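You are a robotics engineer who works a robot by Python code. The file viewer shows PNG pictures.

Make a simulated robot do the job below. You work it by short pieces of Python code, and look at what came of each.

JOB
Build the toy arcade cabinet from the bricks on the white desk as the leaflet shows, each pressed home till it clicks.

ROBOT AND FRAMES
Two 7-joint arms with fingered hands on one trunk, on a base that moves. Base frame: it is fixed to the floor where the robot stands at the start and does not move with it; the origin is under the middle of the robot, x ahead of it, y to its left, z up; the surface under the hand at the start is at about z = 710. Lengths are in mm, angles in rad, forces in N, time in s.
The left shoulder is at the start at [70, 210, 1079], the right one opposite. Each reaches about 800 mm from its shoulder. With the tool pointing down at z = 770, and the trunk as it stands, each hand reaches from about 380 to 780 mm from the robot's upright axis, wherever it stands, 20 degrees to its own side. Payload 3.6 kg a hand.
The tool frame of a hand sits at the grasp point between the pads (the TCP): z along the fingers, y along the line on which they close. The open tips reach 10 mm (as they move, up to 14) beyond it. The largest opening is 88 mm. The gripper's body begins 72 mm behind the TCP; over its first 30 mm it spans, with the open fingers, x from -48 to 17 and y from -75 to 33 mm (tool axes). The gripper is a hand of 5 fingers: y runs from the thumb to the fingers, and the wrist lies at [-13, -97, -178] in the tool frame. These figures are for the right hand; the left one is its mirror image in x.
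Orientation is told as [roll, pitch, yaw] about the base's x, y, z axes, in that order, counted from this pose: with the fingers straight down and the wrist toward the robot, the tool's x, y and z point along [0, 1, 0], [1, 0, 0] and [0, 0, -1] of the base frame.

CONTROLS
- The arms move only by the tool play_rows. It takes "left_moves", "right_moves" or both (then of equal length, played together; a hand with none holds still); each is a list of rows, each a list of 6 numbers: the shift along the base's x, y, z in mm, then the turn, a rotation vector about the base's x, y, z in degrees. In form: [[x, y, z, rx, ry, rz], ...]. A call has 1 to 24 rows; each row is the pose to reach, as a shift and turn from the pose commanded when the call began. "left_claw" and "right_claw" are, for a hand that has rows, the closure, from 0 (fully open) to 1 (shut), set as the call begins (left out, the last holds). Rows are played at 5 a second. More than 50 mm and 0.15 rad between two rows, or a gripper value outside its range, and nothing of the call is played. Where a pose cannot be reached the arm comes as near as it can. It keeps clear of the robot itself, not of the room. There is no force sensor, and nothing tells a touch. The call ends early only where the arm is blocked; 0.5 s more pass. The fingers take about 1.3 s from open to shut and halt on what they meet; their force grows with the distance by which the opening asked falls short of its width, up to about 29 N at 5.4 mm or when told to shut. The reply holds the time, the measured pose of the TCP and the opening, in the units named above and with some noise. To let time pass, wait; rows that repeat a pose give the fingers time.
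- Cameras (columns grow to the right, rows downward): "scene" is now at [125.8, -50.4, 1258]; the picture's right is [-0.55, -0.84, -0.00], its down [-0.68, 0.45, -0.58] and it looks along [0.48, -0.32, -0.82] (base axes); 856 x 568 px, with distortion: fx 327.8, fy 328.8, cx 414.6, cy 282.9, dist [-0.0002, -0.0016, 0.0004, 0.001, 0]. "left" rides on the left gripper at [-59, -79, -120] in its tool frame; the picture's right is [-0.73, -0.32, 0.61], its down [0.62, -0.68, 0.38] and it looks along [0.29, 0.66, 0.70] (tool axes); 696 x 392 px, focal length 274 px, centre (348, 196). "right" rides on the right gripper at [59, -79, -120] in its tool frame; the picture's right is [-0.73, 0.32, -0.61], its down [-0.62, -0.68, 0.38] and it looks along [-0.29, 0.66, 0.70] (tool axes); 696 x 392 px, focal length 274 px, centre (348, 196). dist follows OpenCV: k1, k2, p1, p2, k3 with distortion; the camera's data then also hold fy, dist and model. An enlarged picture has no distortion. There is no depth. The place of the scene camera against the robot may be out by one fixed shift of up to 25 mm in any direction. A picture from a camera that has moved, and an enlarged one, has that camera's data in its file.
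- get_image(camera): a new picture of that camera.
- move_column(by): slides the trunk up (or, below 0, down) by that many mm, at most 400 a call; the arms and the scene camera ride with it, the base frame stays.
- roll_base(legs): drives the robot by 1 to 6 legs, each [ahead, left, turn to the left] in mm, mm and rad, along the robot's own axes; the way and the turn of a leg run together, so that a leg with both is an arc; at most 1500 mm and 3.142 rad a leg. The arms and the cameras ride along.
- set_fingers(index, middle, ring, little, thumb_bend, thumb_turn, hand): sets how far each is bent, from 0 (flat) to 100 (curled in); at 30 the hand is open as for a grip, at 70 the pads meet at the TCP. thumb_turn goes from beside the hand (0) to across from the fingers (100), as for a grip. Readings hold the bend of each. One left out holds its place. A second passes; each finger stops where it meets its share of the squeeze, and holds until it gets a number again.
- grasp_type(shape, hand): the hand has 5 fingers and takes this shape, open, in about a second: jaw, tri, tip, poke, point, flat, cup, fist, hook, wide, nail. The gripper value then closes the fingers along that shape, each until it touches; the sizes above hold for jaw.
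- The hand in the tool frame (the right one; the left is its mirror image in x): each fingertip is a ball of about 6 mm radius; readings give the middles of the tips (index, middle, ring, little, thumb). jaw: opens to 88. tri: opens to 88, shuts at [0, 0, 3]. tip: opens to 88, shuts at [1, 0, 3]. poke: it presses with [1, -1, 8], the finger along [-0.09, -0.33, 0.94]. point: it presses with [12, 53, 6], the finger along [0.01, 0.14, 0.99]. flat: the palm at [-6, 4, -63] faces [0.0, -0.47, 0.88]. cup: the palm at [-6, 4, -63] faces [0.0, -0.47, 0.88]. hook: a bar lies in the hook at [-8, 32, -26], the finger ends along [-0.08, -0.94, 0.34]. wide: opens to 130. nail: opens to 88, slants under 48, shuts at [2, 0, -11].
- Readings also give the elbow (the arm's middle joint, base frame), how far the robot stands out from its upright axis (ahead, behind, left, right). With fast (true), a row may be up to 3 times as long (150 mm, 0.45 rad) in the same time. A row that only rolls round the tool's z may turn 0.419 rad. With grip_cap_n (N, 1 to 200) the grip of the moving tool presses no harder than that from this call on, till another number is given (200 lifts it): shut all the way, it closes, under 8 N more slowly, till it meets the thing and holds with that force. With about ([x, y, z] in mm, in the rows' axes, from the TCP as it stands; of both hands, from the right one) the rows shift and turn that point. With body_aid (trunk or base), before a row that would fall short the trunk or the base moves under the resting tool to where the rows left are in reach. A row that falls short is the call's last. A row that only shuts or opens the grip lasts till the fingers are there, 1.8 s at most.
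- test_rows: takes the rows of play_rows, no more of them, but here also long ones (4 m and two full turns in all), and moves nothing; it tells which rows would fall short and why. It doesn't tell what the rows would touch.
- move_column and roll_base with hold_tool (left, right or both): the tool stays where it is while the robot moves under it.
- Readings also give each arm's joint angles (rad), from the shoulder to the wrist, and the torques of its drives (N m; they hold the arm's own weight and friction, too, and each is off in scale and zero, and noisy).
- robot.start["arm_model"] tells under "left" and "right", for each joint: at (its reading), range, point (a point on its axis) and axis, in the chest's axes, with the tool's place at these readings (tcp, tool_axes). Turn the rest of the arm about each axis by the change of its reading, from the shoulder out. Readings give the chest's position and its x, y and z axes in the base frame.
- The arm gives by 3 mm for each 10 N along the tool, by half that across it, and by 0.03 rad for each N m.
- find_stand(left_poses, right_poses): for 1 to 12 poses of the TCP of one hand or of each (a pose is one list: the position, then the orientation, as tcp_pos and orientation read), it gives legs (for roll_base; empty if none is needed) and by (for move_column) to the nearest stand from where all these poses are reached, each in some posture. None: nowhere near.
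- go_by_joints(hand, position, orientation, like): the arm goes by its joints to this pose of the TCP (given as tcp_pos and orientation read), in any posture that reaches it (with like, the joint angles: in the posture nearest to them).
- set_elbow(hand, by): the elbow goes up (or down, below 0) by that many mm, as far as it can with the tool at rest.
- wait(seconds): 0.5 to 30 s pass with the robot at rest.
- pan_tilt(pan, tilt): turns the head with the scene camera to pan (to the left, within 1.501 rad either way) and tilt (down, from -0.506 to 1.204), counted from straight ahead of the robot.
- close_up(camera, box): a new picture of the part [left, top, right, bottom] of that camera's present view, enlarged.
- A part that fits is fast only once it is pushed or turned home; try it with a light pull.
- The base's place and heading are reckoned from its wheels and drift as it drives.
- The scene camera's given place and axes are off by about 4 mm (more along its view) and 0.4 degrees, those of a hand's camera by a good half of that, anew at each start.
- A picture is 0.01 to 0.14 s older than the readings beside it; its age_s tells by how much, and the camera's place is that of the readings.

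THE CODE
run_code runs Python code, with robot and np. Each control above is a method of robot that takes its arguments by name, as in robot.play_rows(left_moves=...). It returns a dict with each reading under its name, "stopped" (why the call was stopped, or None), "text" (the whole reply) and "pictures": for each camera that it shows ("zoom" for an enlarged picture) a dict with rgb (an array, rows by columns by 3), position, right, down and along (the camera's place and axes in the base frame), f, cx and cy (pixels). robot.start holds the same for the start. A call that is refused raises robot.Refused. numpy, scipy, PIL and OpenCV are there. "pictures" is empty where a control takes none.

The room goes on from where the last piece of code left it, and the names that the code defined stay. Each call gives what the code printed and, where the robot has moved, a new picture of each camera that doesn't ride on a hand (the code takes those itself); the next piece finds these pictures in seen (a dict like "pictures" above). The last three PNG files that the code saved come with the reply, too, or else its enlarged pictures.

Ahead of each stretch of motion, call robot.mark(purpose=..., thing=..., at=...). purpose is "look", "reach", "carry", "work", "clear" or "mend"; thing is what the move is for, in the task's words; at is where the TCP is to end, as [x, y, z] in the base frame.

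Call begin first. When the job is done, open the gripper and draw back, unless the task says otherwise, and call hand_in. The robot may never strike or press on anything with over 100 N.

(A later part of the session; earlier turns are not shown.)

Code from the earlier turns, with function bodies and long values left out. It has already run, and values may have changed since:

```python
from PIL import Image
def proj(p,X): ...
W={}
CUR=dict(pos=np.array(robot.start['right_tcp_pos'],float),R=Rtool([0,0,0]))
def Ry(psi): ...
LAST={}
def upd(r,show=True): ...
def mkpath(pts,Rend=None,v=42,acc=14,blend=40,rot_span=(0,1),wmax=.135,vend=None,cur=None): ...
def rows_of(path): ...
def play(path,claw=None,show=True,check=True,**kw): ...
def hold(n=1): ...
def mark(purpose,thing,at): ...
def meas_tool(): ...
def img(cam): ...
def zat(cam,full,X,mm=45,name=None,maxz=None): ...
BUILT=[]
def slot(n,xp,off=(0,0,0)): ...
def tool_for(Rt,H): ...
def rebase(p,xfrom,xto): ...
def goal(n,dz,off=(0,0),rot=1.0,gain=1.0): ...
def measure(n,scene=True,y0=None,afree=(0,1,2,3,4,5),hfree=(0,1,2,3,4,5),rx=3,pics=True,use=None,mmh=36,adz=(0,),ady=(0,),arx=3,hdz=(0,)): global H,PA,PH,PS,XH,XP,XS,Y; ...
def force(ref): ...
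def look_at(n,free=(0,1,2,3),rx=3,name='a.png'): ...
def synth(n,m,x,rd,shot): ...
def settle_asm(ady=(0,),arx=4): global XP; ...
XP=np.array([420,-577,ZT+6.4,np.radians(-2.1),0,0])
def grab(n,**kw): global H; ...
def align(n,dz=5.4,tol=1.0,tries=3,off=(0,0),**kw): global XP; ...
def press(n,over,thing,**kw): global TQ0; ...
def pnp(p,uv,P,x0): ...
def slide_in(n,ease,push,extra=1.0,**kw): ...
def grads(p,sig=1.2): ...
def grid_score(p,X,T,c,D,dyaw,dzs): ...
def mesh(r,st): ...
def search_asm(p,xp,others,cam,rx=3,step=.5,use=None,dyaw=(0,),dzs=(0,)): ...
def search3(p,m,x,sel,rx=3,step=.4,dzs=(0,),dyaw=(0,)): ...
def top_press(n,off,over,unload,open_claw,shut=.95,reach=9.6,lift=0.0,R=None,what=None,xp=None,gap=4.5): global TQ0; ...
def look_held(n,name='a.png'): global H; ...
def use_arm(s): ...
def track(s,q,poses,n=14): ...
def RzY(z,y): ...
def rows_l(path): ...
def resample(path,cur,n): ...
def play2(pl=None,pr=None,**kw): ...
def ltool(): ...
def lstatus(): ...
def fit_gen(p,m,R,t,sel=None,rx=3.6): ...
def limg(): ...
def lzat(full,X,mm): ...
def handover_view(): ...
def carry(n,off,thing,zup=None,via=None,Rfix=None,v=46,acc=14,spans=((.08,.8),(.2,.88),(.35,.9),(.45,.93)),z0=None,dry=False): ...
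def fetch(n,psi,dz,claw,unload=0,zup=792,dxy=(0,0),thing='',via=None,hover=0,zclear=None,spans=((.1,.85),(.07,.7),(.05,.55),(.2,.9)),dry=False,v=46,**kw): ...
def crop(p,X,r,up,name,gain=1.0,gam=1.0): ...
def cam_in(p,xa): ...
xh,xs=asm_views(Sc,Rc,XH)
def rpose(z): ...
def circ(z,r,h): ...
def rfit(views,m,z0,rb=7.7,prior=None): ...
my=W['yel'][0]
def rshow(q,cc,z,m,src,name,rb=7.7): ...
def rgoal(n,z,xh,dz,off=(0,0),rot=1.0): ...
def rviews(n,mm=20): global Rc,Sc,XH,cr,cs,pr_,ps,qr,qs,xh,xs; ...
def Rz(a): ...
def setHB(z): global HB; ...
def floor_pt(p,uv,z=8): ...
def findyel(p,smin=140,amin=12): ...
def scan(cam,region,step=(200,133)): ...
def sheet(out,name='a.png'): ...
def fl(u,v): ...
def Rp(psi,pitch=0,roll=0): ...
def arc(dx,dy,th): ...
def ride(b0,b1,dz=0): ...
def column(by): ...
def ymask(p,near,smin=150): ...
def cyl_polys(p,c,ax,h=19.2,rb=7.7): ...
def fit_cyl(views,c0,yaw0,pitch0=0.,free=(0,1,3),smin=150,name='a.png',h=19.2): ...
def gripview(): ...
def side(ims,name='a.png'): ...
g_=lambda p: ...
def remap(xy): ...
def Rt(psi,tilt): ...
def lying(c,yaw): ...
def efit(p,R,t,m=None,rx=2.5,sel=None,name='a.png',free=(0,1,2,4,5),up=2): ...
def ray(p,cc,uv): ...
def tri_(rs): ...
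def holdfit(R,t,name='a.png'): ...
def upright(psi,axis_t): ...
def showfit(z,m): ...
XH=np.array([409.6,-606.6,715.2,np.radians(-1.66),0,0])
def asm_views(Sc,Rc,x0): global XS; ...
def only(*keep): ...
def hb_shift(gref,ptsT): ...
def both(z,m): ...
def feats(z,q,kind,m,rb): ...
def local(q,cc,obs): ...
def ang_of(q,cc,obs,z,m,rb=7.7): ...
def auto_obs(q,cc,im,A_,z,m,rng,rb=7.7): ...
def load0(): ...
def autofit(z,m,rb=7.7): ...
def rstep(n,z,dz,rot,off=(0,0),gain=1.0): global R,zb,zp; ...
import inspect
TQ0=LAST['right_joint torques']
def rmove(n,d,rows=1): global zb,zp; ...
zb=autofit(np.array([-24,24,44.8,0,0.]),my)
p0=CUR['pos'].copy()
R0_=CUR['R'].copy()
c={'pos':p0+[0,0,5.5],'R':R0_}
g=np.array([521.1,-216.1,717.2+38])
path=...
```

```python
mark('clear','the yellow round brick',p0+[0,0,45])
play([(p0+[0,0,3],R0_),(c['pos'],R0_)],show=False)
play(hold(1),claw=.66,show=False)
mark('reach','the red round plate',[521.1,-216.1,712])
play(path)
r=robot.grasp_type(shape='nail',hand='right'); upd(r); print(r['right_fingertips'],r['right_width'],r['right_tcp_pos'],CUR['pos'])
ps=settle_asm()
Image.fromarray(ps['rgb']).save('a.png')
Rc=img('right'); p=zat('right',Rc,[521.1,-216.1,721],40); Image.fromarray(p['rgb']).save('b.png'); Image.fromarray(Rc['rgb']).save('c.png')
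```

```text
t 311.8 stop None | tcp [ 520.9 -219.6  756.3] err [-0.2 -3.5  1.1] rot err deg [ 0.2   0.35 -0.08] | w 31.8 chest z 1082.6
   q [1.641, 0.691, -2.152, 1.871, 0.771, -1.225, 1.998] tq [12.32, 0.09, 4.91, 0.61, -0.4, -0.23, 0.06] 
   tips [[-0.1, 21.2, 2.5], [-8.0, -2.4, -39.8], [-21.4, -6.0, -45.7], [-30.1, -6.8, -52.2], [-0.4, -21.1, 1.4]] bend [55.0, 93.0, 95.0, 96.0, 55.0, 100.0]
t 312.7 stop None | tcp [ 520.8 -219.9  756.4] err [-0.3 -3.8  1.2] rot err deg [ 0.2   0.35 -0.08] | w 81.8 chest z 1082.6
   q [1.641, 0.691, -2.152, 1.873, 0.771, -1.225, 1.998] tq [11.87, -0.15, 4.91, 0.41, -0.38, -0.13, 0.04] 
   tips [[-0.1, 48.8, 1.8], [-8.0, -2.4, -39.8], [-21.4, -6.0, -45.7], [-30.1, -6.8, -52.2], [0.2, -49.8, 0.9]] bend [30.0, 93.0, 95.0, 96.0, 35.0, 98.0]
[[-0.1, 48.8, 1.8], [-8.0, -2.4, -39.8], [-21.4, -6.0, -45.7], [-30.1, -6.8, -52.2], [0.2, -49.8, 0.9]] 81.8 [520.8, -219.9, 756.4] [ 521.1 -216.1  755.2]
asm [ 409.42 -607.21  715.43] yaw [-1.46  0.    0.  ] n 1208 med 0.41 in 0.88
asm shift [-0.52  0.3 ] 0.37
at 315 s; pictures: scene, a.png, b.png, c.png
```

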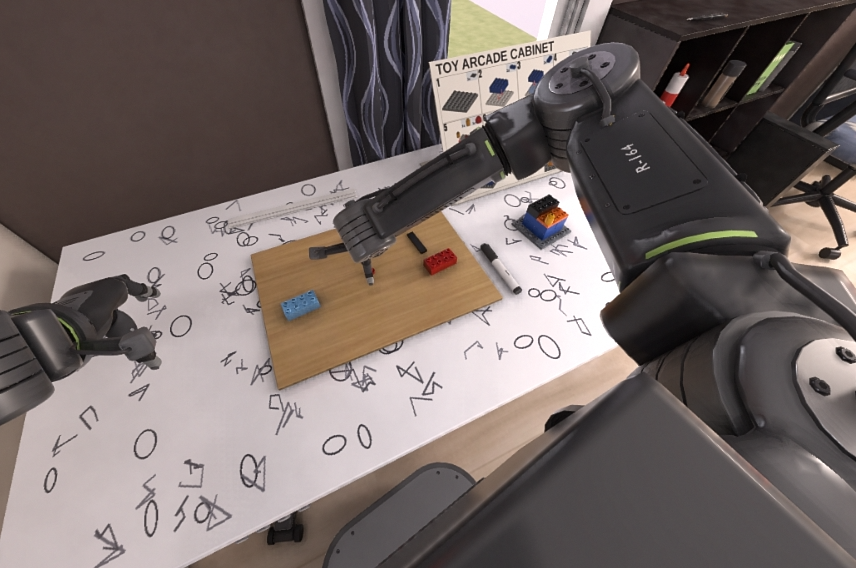

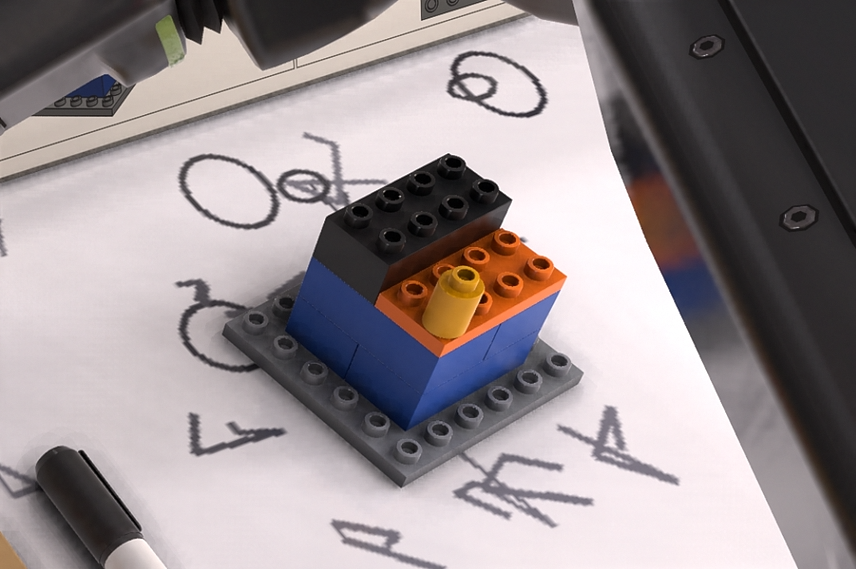

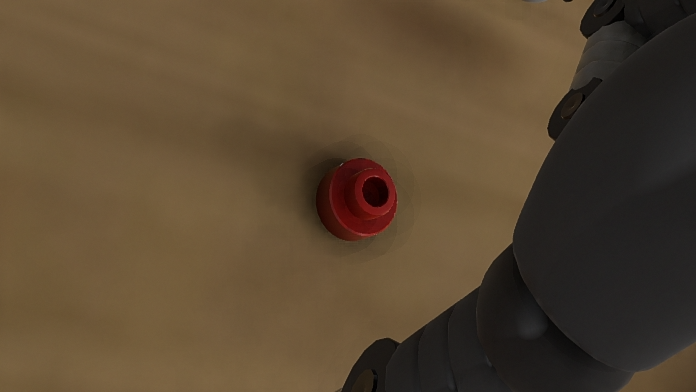

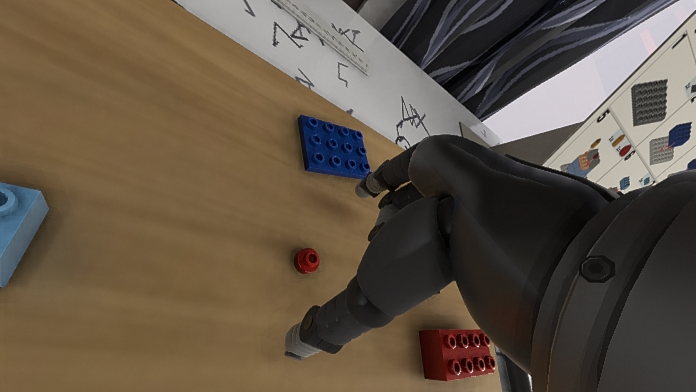

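```python
CUR['pos']=CUR['pos']+[-.2,-3.5,.8]
mr=W['rr'][0]
y=look_at('rr',free=(0,1),rx=4,name='a.png'); print(y)
y2=look_at('rr',free=(0,1,2),rx=4,name='b.png'); print(y2)
Lc=limg(); pl=lzat(Lc,y[:3],40) if len(inspect.signature(lzat).parameters)<=4 else None
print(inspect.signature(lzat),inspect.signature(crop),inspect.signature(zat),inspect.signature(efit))
```

```text
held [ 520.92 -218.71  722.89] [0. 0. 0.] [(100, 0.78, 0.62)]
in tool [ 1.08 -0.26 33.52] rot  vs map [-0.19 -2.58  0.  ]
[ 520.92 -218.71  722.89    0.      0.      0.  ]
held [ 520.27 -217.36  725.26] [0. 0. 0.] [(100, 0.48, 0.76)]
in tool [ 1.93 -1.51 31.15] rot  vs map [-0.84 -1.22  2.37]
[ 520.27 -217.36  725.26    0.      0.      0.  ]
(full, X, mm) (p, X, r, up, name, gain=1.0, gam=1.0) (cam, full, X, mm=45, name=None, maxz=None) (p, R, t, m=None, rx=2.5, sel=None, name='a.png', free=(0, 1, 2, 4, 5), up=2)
at 318 s; pictures: a.png, b.png
```

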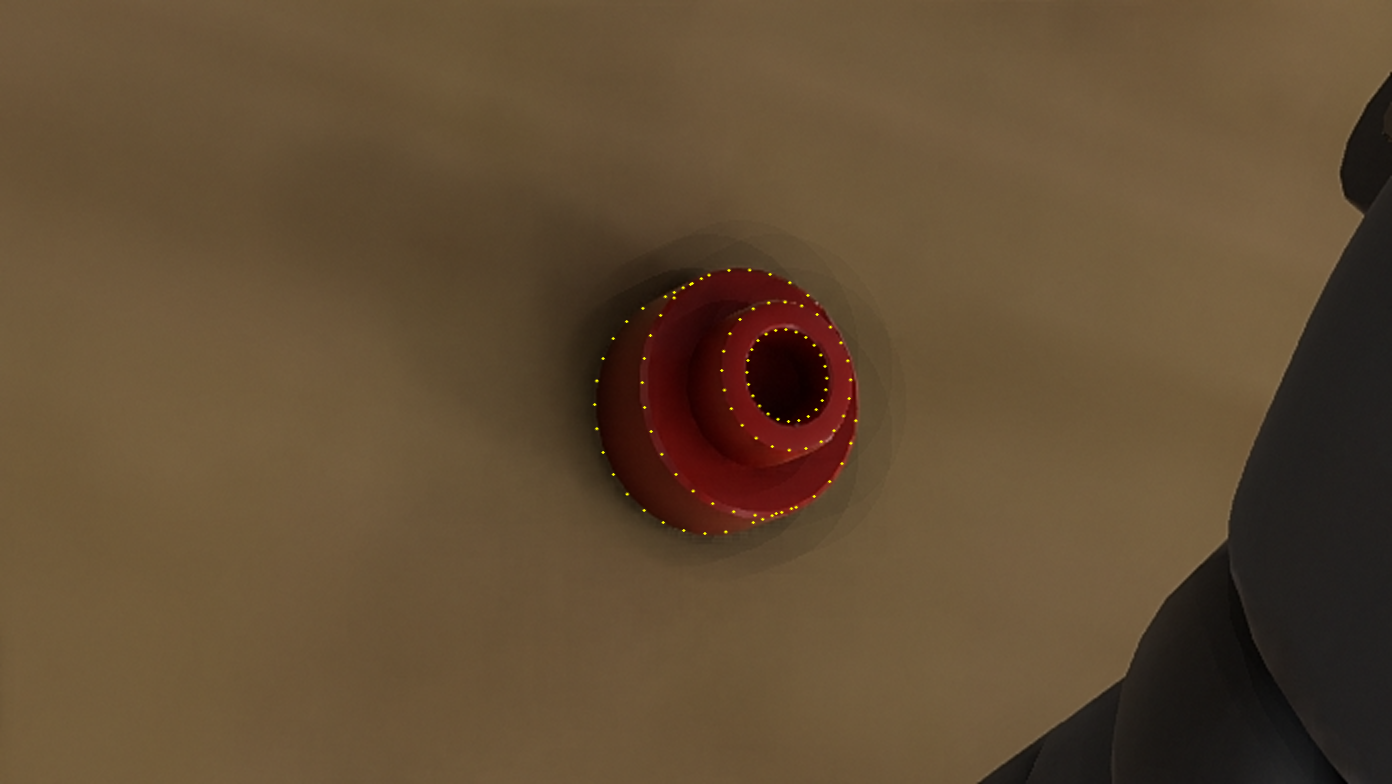

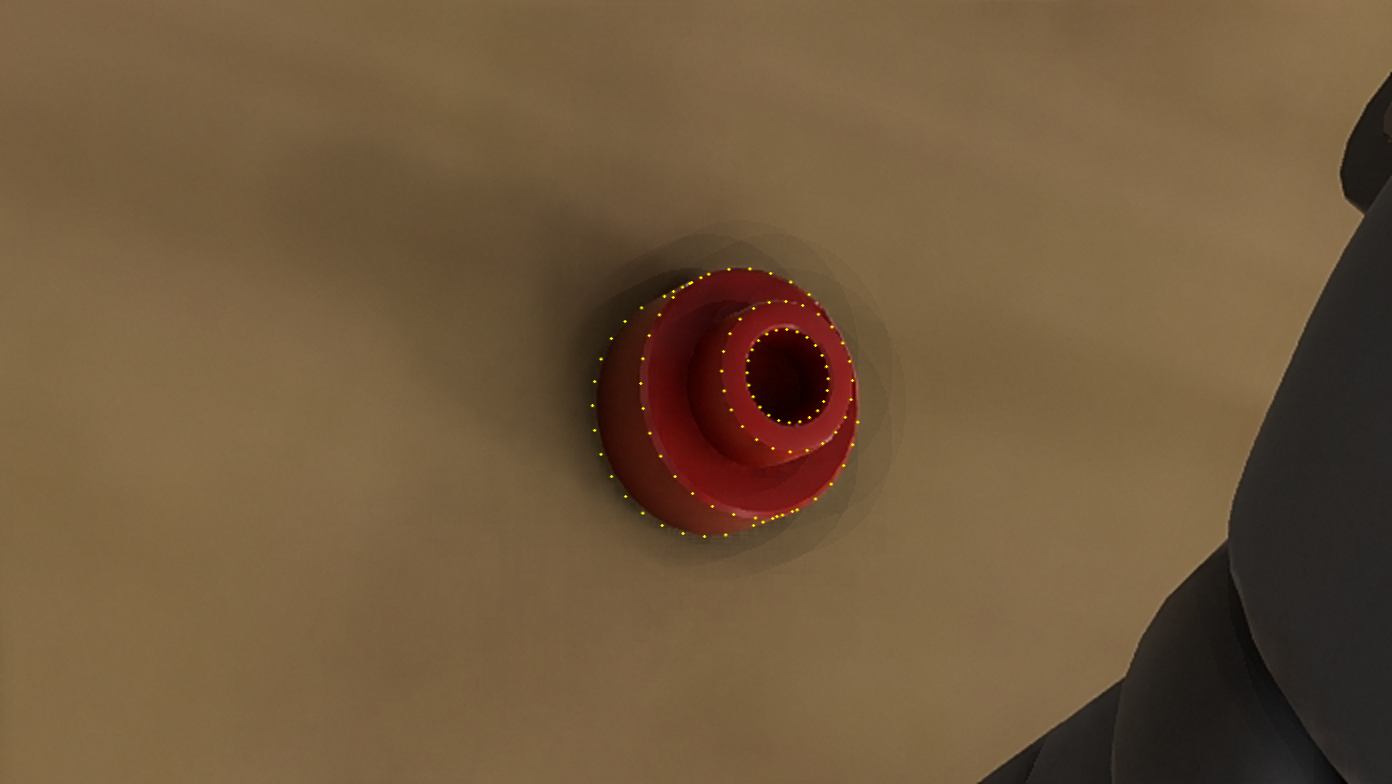

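```python
W['rr'][1][:3]=[520.8,-218.4,723.4]
Rr=CUR['R'].copy(); p0=CUR['pos'].copy(); pm=meas_tool()[0]
g=W['rr'][1][:3]-Rr@np.array([1.5,0,0]); d=g-pm; d[2]=721-pm[2]; print(d)
play([(p0+d*s,Rr) for s in (.12,.3,.52,.75,.92,1)],claw=.70,grip_cap_n=5)
y=look_at('rr',free=(0,1),rx=4,name='a.png')
Lc=limg(); pl=lzat(Lc,y[:3],40); Image.fromarray(pl['rgb']).save('b.png')
Sc=img('scene'); p=zat('scene',Sc,y[:3],40); Image.fromarray(p['rgb']).save('c.png')
```

```text
[ -0.75   0.2  -35.4 ]
t 322.2 stop None | tcp [ 521.5 -220.4  720.4] err [ 1.35 -1.   -0.2 ] rot err deg [ 0.2   0.35 -0.08] | w 26.5 chest z 1083.1
   q [1.573, 0.658, -2.183, 1.808, 0.709, -1.176, 2.046] tq [11.71, 0.3, 4.6, 0.5, -0.38, -0.17, 0.02] 
   tips [[2.3, 18.0, -11.1], [-6.4, -3.2, -40.4], [-20.8, -5.3, -46.8], [-30.0, -6.8, -53.1], [1.1, -19.4, -11.7]] bend [70.0, 93.0, 96.0, 97.0, 50.0, 100.0]
held [ 521.68 -216.77  723.4 ] [0. 0. 0.] [(57, 0.5, 0.86)]
in tool [ 3.23 -1.69 -2.99] rot  vs map [0.88 1.63 0.  ]
at 322 s; pictures: scene, a.png, b.png, c.png
```

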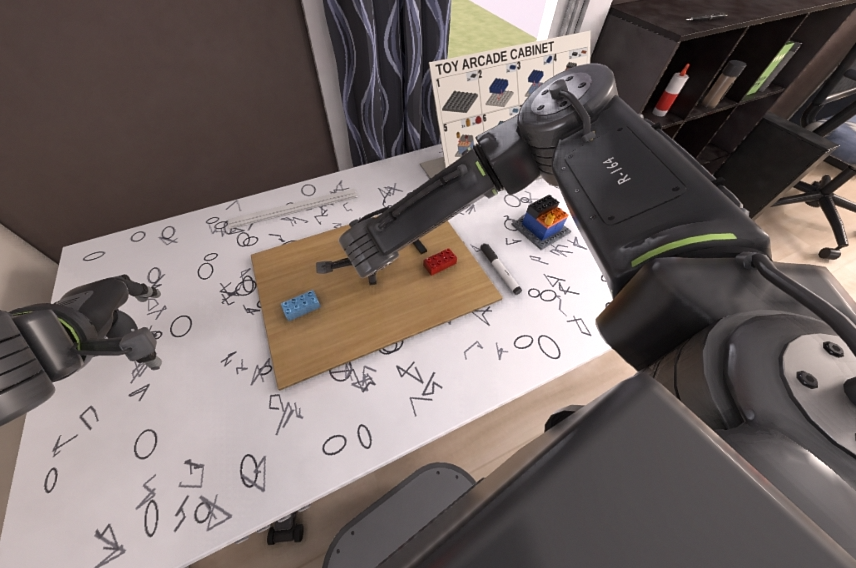

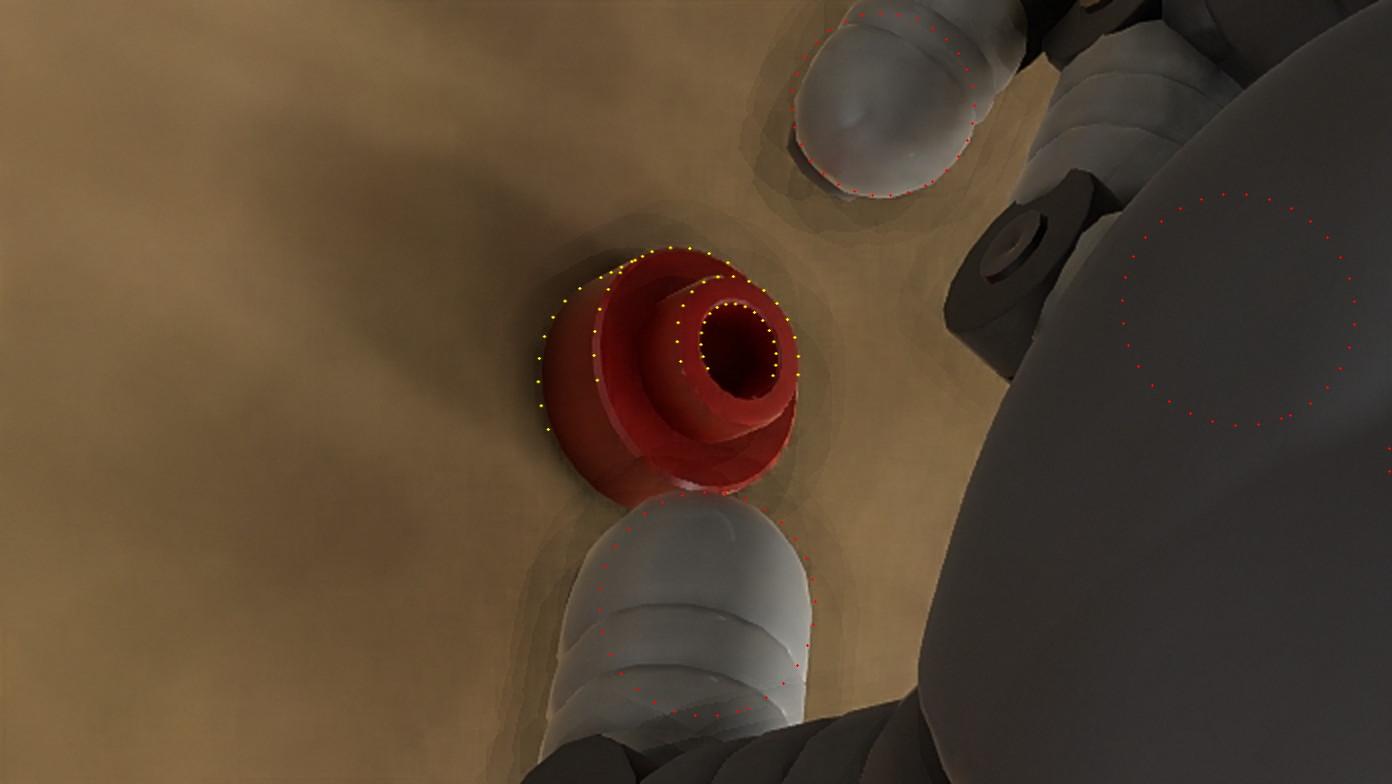

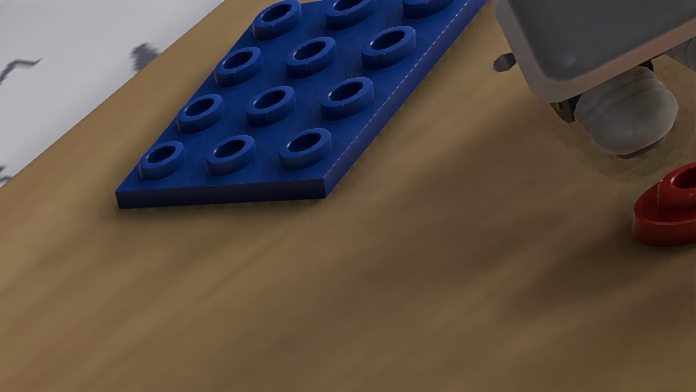

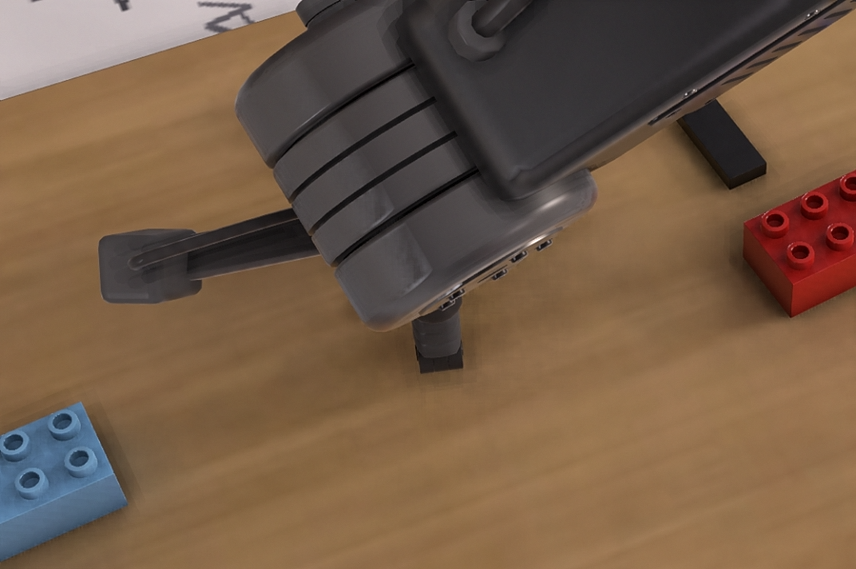

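```python
y=look_at('rr',free=(0,1,2),rx=3,name='a.png')
TQ0=LAST['right_joint torques']; p0=CUR['pos'].copy()
d=Rr@np.array([1.4,-1.0,0]); d[2]=-9.6
play([(p0+d*[.7,.7,.45],Rr),(p0+d*[1,1,.8],Rr),(p0+d,Rr)]); print(force(TQ0))
y=look_at('rr',free=(0,1,2),rx=3,name='a.png')
Lc=limg(); pl=lzat(Lc,y[:3],40); Image.fromarray(pl['rgb']).resize((1392,784)).save('b.png')
```

```text
held [ 522.29 -217.98  721.81] [0. 0. 0.] [(56, 0.5, 0.8)]
in tool [ 2.49 -0.54 -1.4 ] rot  vs map [ 1.49  0.42 -1.59]
t 323.1 stop None | tcp [ 520.1 -219.1  713.3] err [ 0.12 -1.41  2.3 ] rot err deg [ 0.21  0.14 -0.25] | w 26.3 chest z 1082.6
   q [1.553, 0.649, -2.183, 1.798, 0.693, -1.176, 2.058] tq [9.18, -0.94, 3.73, 1.05, 0.04, 0.48, 0.03] 
   tips [[1.4, 19.1, -11.5], [-6.2, -3.0, -39.7], [-21.8, -5.2, -46.2], [-30.6, -6.8, -52.2], [1.0, -20.0, -10.7]] bend [70.0, 93.0, 95.0, 96.0, 50.0, 100.0]
[ 1.14  2.49 -6.38]
held [ 521.23 -217.21  722.45] [0. 0. 0.] [(58, 0.47, 0.81)]
in tool [ 2.22 -0.01 -9.14] rot  vs map [ 0.43  1.19 -0.95]
at 323 s; pictures: scene, a.png, b.png
```

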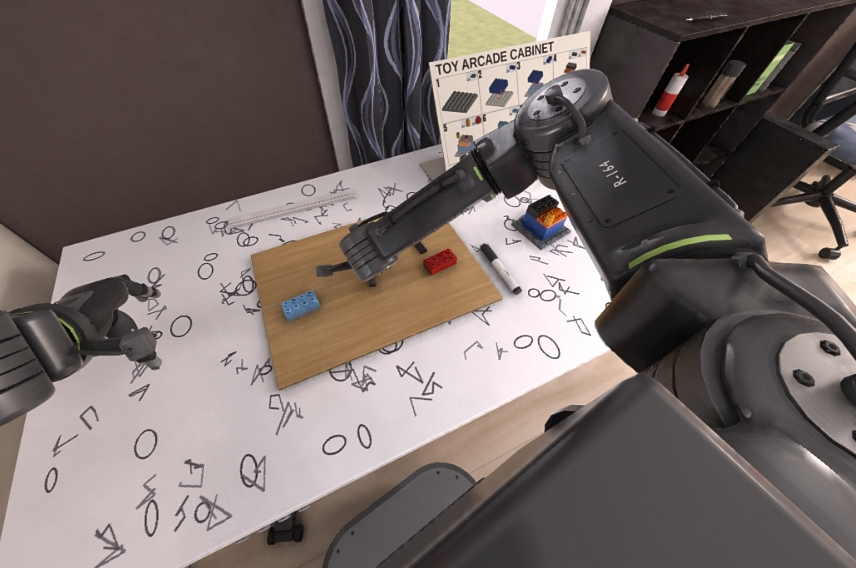

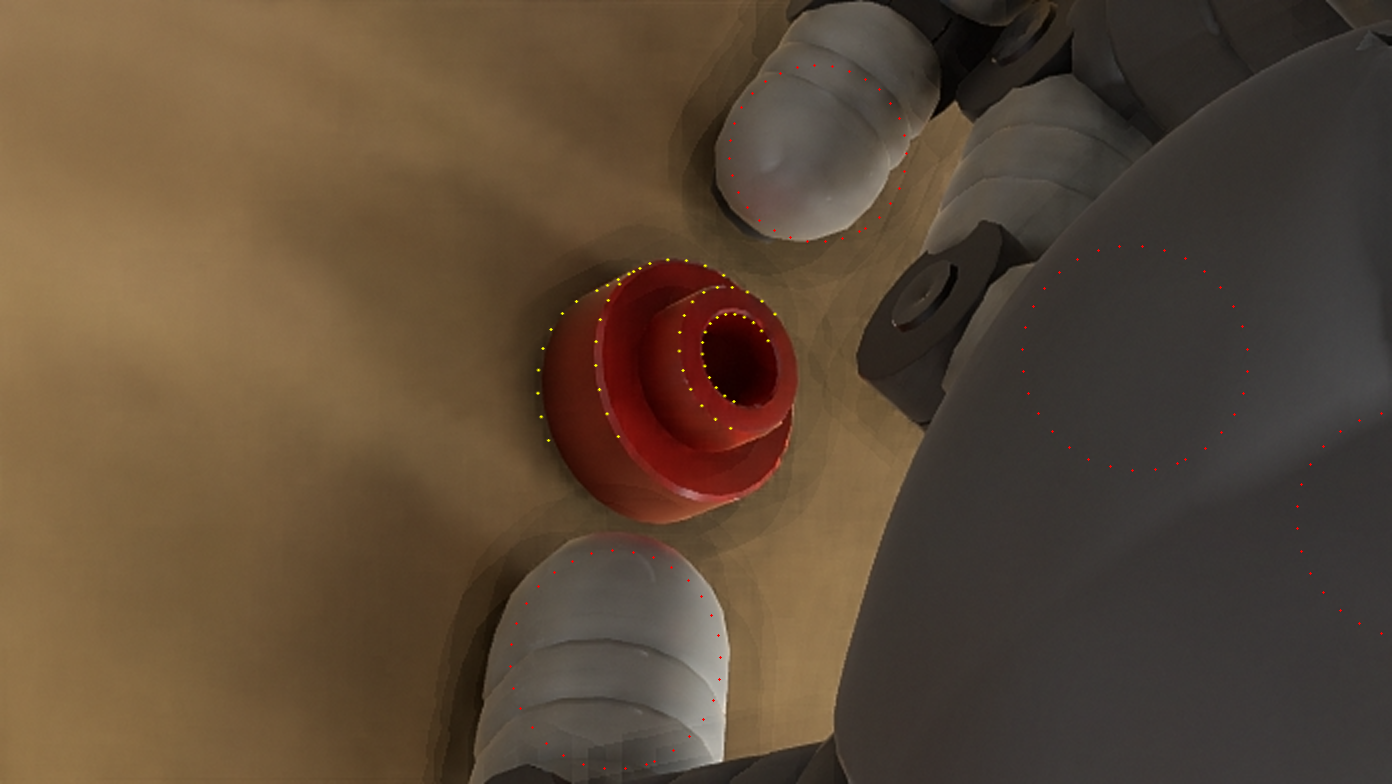

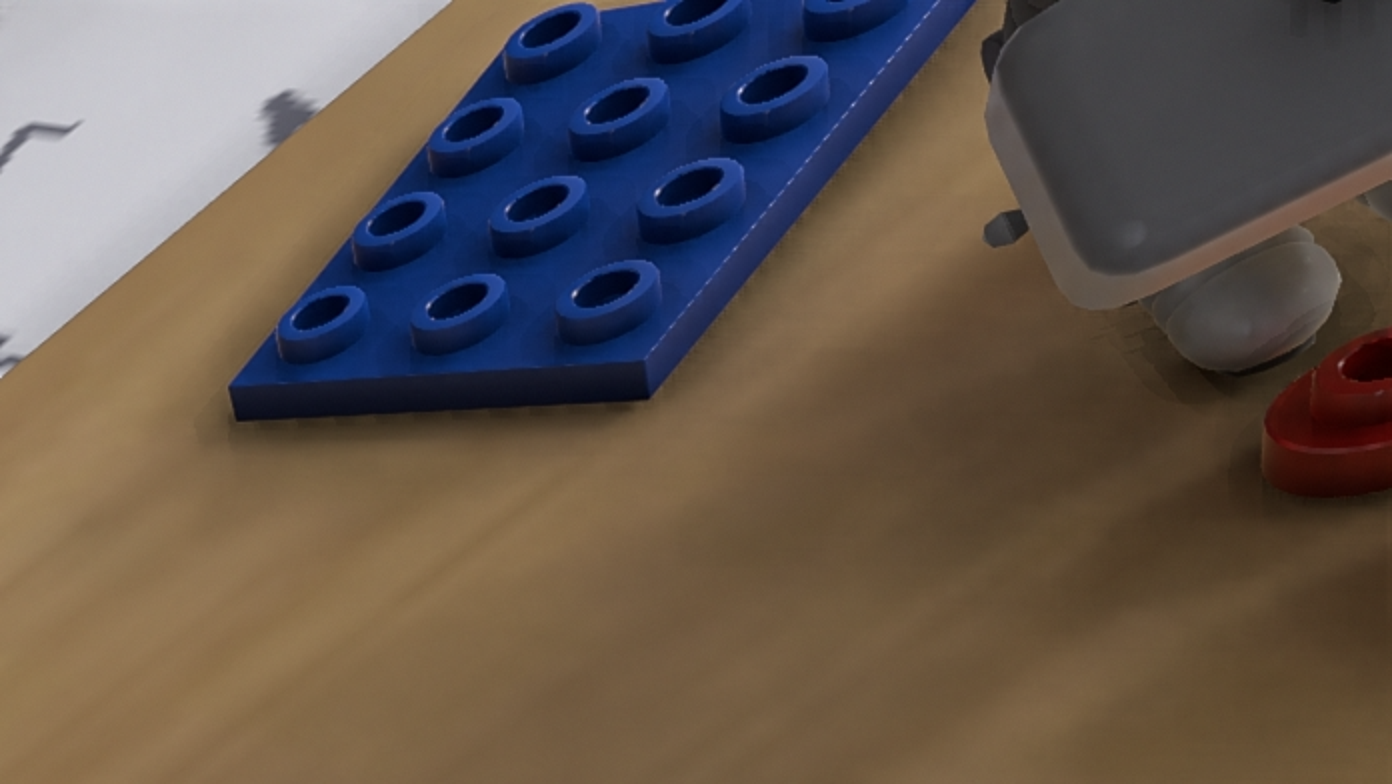

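```python
play(hold(1),claw=1.0,grip_cap_n=5); print(force(TQ0))
y=look_at('rr',free=(0,1,2),rx=3,name='a.png')
Lc=limg(); pl=lzat(Lc,y[:3],40); Image.fromarray(pl['rgb']).resize((1392,784)).save('b.png')
```

```text
t 323.9 stop None | tcp [ 518.7 -218.4  713.4] err [-1.28 -0.71  2.4 ] rot err deg [ 0.16  0.04 -0.25] | w 15.5 chest z 1082.5
   q [1.552, 0.648, -2.182, 1.798, 0.691, -1.176, 2.059] tq [9.39, -0.14, 2.99, 1.12, 0.26, 0.34, -0.09] 
   tips [[2.4, 11.5, -10.9], [-6.2, -3.0, -39.7], [-21.8, -5.2, -46.2], [-30.6, -6.8, -52.2], [2.0, -14.2, -11.4]] bend [73.0, 93.0, 95.0, 96.0, 50.0, 100.0]
[-0.93  0.75 -4.71]
held [ 520.26 -218.36  721.16] [0. 0. 0.] [(40, 0.4, 0.85)]
in tool [ 0.83  1.31 -7.76] rot  vs map [-0.54  0.04 -2.24]
at 324 s; pictures: scene, a.png, b.png
```

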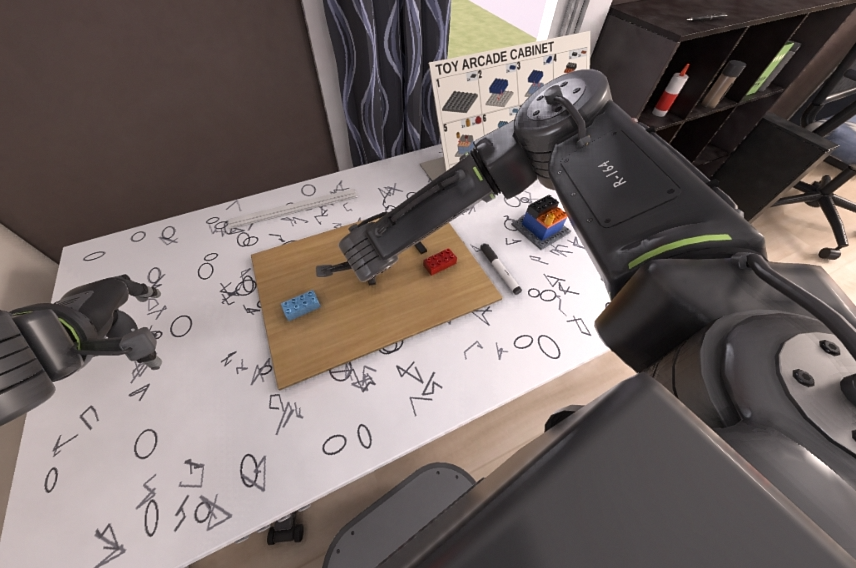

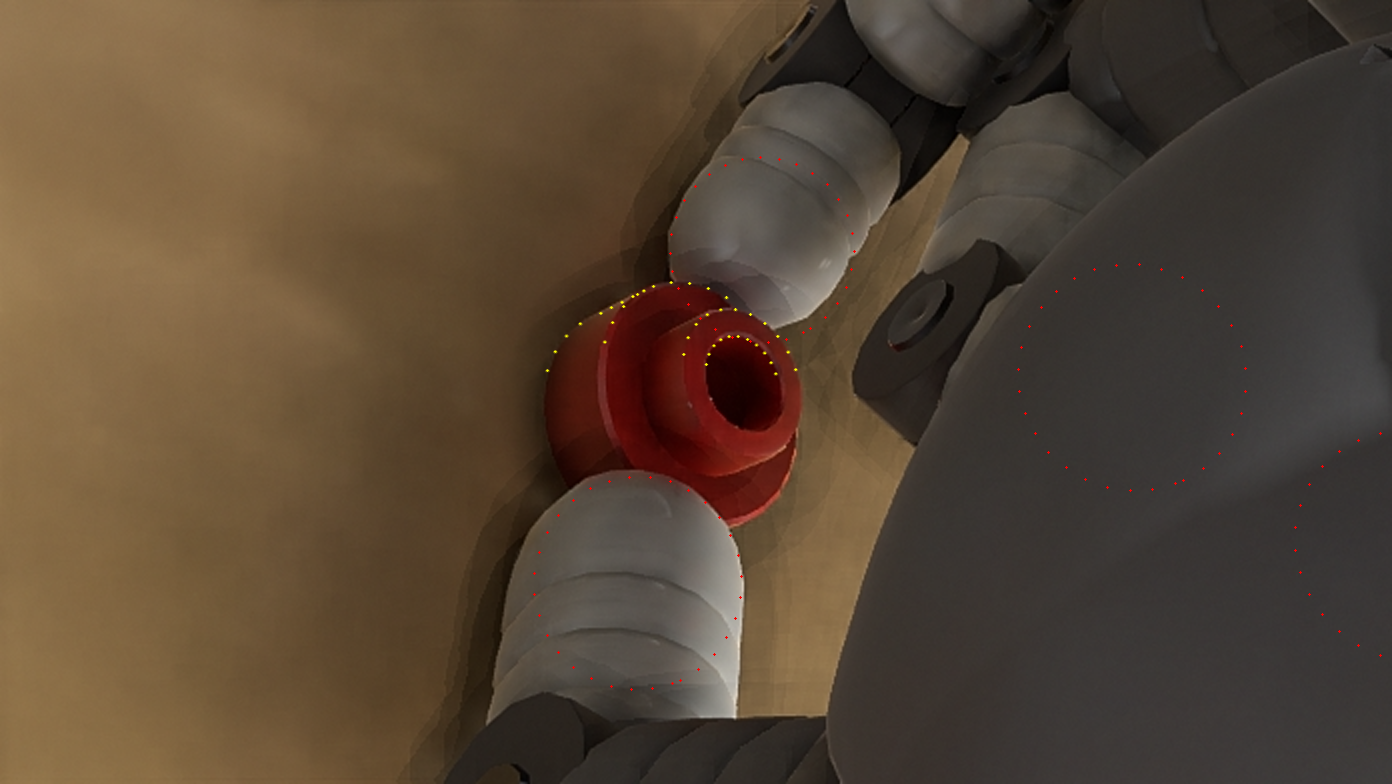

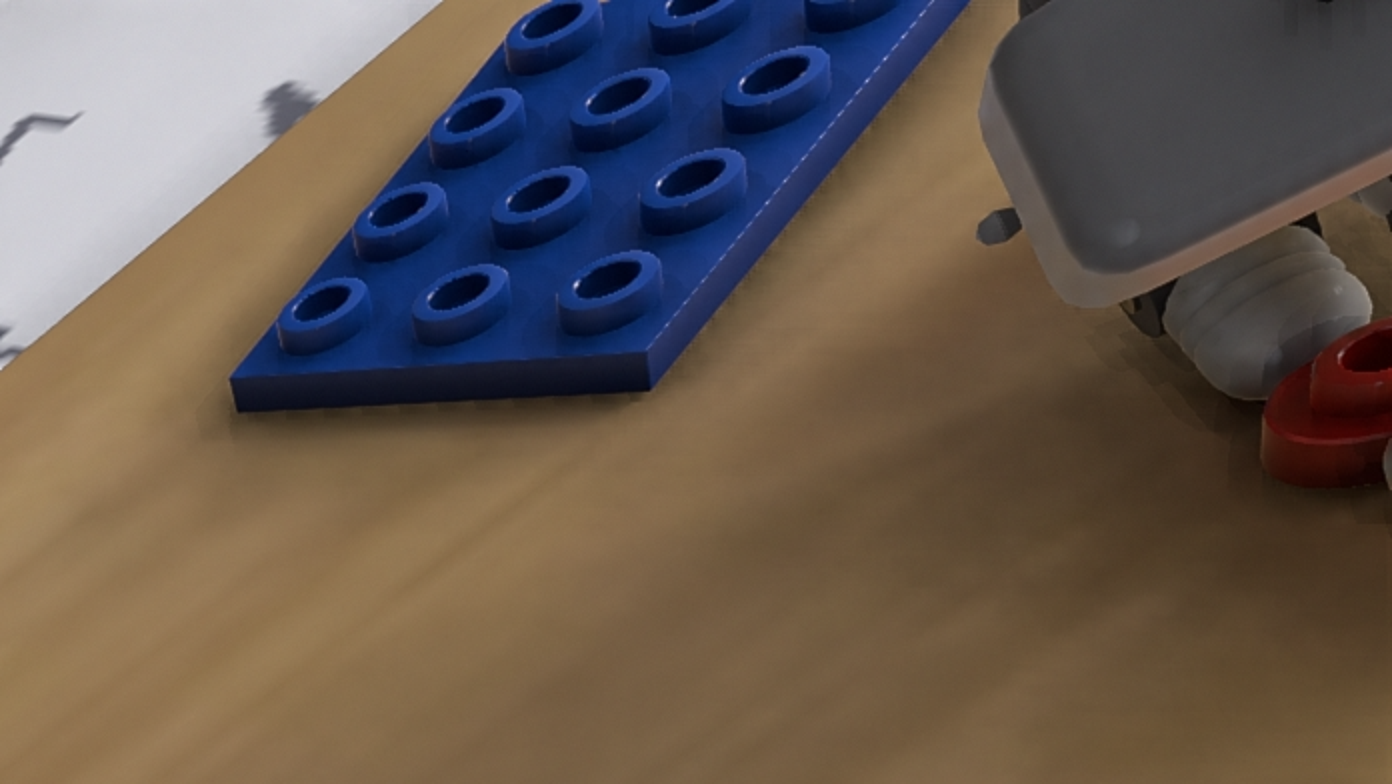

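```python
mark('carry','the red round plate',slot('rr',XP)[1]+[0,0,-10])
p0=CUR['pos'].copy(); play([(p0+[0,0,z],Rr) for z in (6,13,19)])
Rc=img('right'); pm,Rm=meas_tool(); X=pm+Rm@np.array([2,-1,-10])
p=zat('right',Rc,X,20); Image.fromarray(p['rgb']).resize((1392,784)).save('a.png')
Lc=limg(); pl=lzat(Lc,X,40); Image.fromarray(pl['rgb']).resize((1392,784)).save('b.png')
```

```text
t 325.2 stop None | tcp [ 519.6 -218.   729.4] err [-0.38 -0.31 -0.6 ] rot err deg [ 0.26  0.45 -0.14] | w 8.8 chest z 1083.2
   q [1.583, 0.663, -2.166, 1.826, 0.723, -1.197, 2.033] tq [12.24, -0.1, 4.75, 0.57, -0.36, -0.15, 0.03] 
   tips [[3.1, 7.3, -11.5], [-6.8, -3.7, -46.7], [-21.6, -6.5, -51.0], [-30.3, -7.4, -57.3], [2.4, -9.6, -13.3]] bend [75.0, 99.0, 100.0, 100.0, 50.0, 100.0]
at 325 s; pictures: scene, a.png, b.png
```

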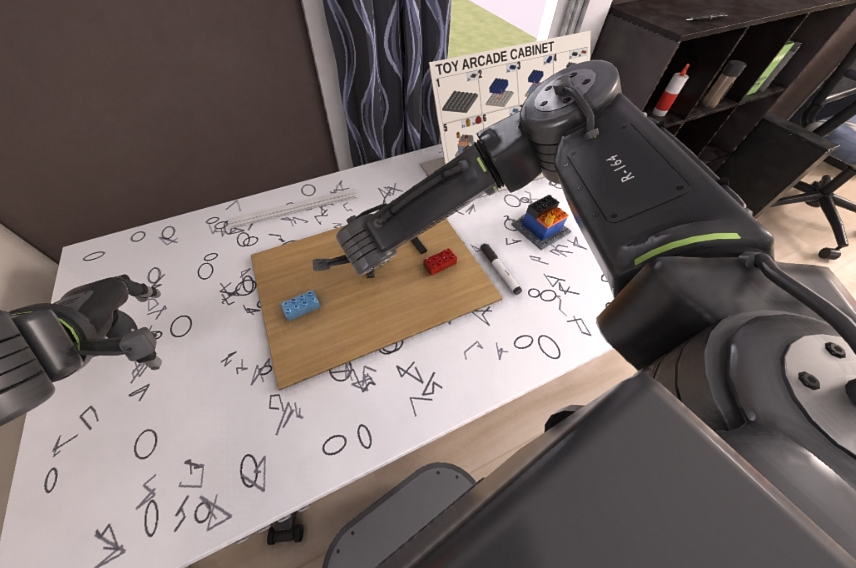

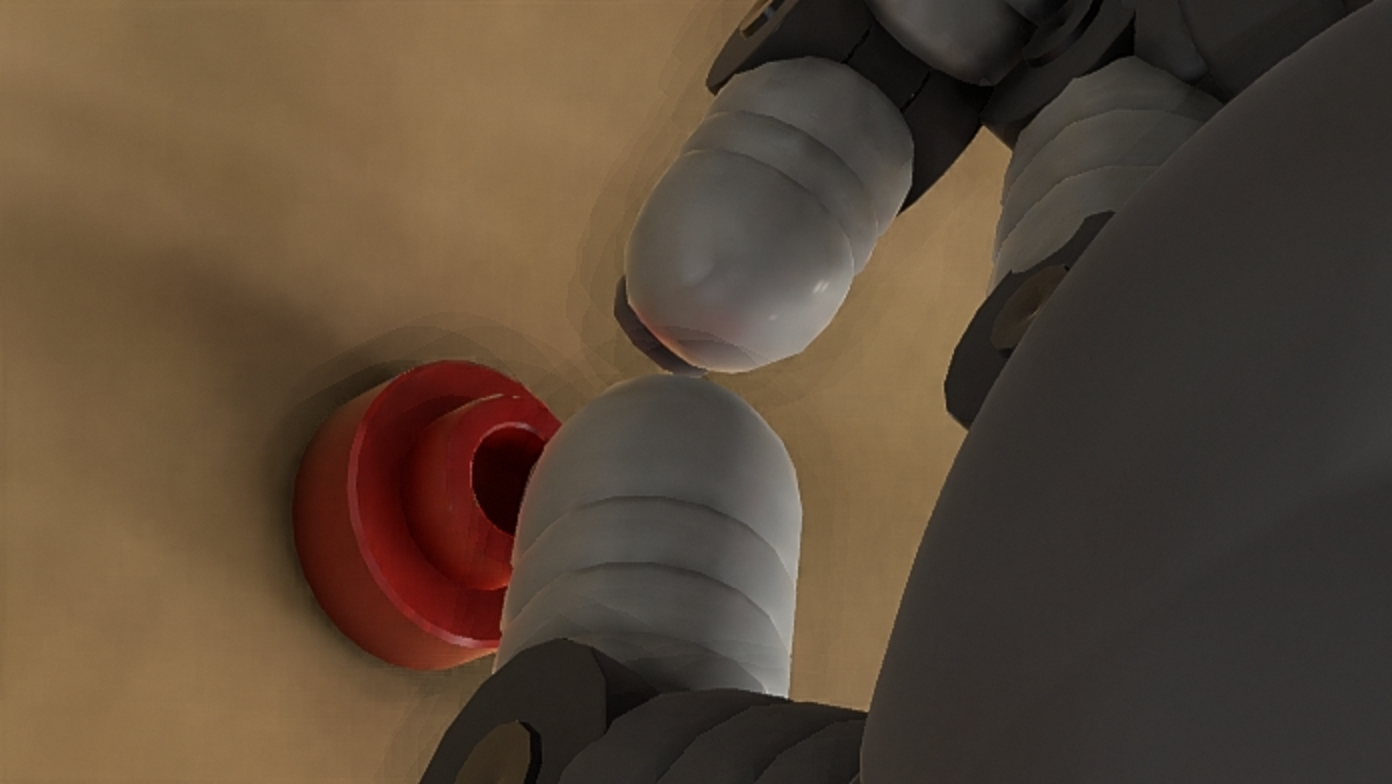

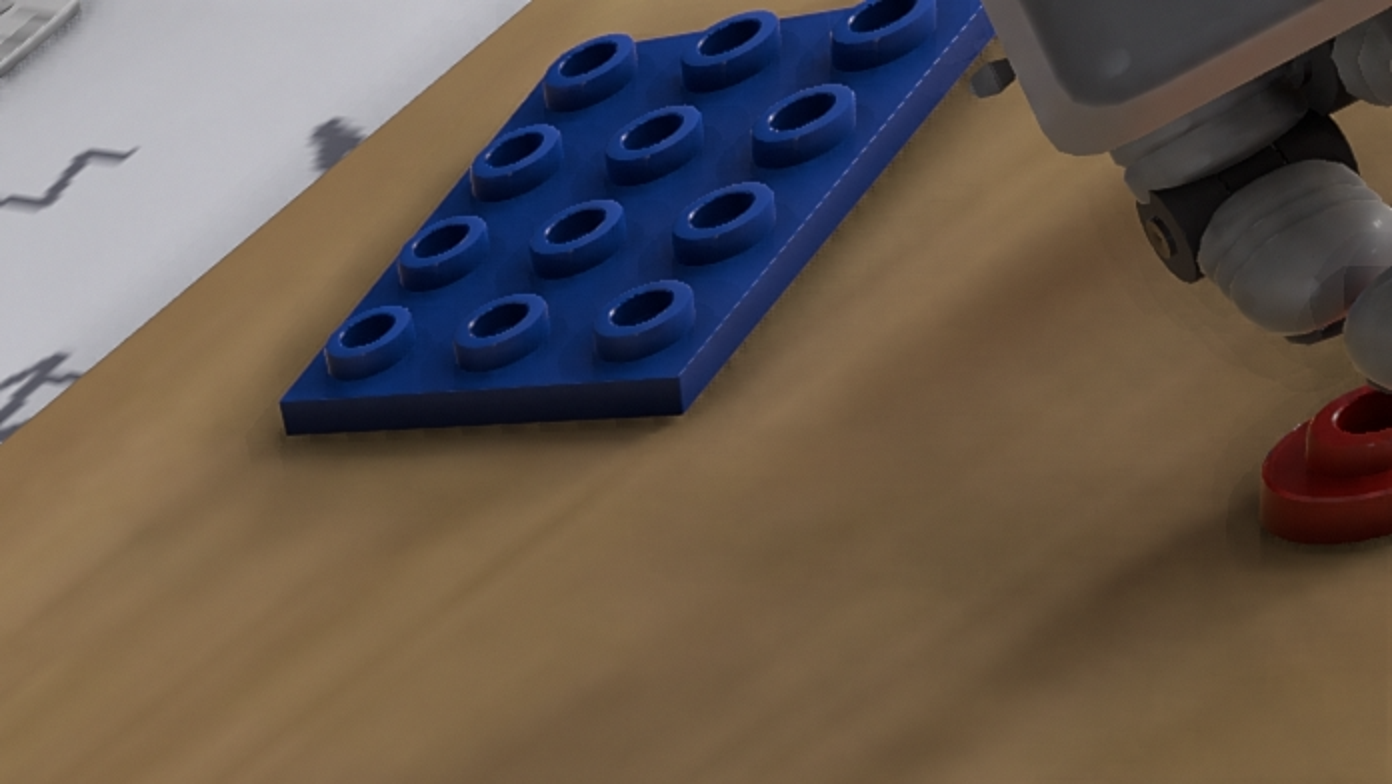

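```python
Rc=img('right'); print(Rc.keys()); pm,Rm=meas_tool(); print(pm,LAST['right_fingertips'],LAST['right_width'])
X=pm+Rm@np.array([2,0,-11])
pR=zat('right',Rc,X,20); Image.fromarray((255*(pR['rgb']/255.)**.7).astype('uint8')).resize((1392,784),Image.BICUBIC).save('a.png')
Lc=limg(); print(proj(Lc,X[None]))
r=robot.close_up(camera='left',box=[696-116,0,696,65]) if False else None
u,v=proj(Lc,X[None])[0]; u=min(u,696-58)
pL=robot.close_up(camera='left',box=[int(u-58),int(v-33),int(u+58),int(v+32)])['pictures']['zoom']
Image.fromarray((255*(pL['rgb']/255.)**.7).astype('uint8')).resize((1392,784),Image.BICUBIC).save('b.png')
Sc=img('scene'); pS=zat('scene',Sc,X,20); Image.fromarray((255*(pS['rgb']/255.)**.7).astype('uint8')).save('c.png')
print(Lc['position'],Rm.T@(Lc['position']-pm))
```

```text
dict_keys(['position', 'right', 'down', 'along', 'f', 'cx', 'cy', 'age_s', 'rgb', 'nom'])
[ 519.6 -218.   729.4] [[3.1, 7.3, -11.5], [-6.8, -3.7, -46.7], [-21.6, -6.5, -51.0], [-30.3, -7.4, -57.3], [2.4, -9.6, -13.3]] 8.8
[[697.47  32.23]]
[ 363.43   65.57 1007.95] [ 166.83 -279.93 -276.04]
at 325 s; pictures: a.png, b.png, c.png
```

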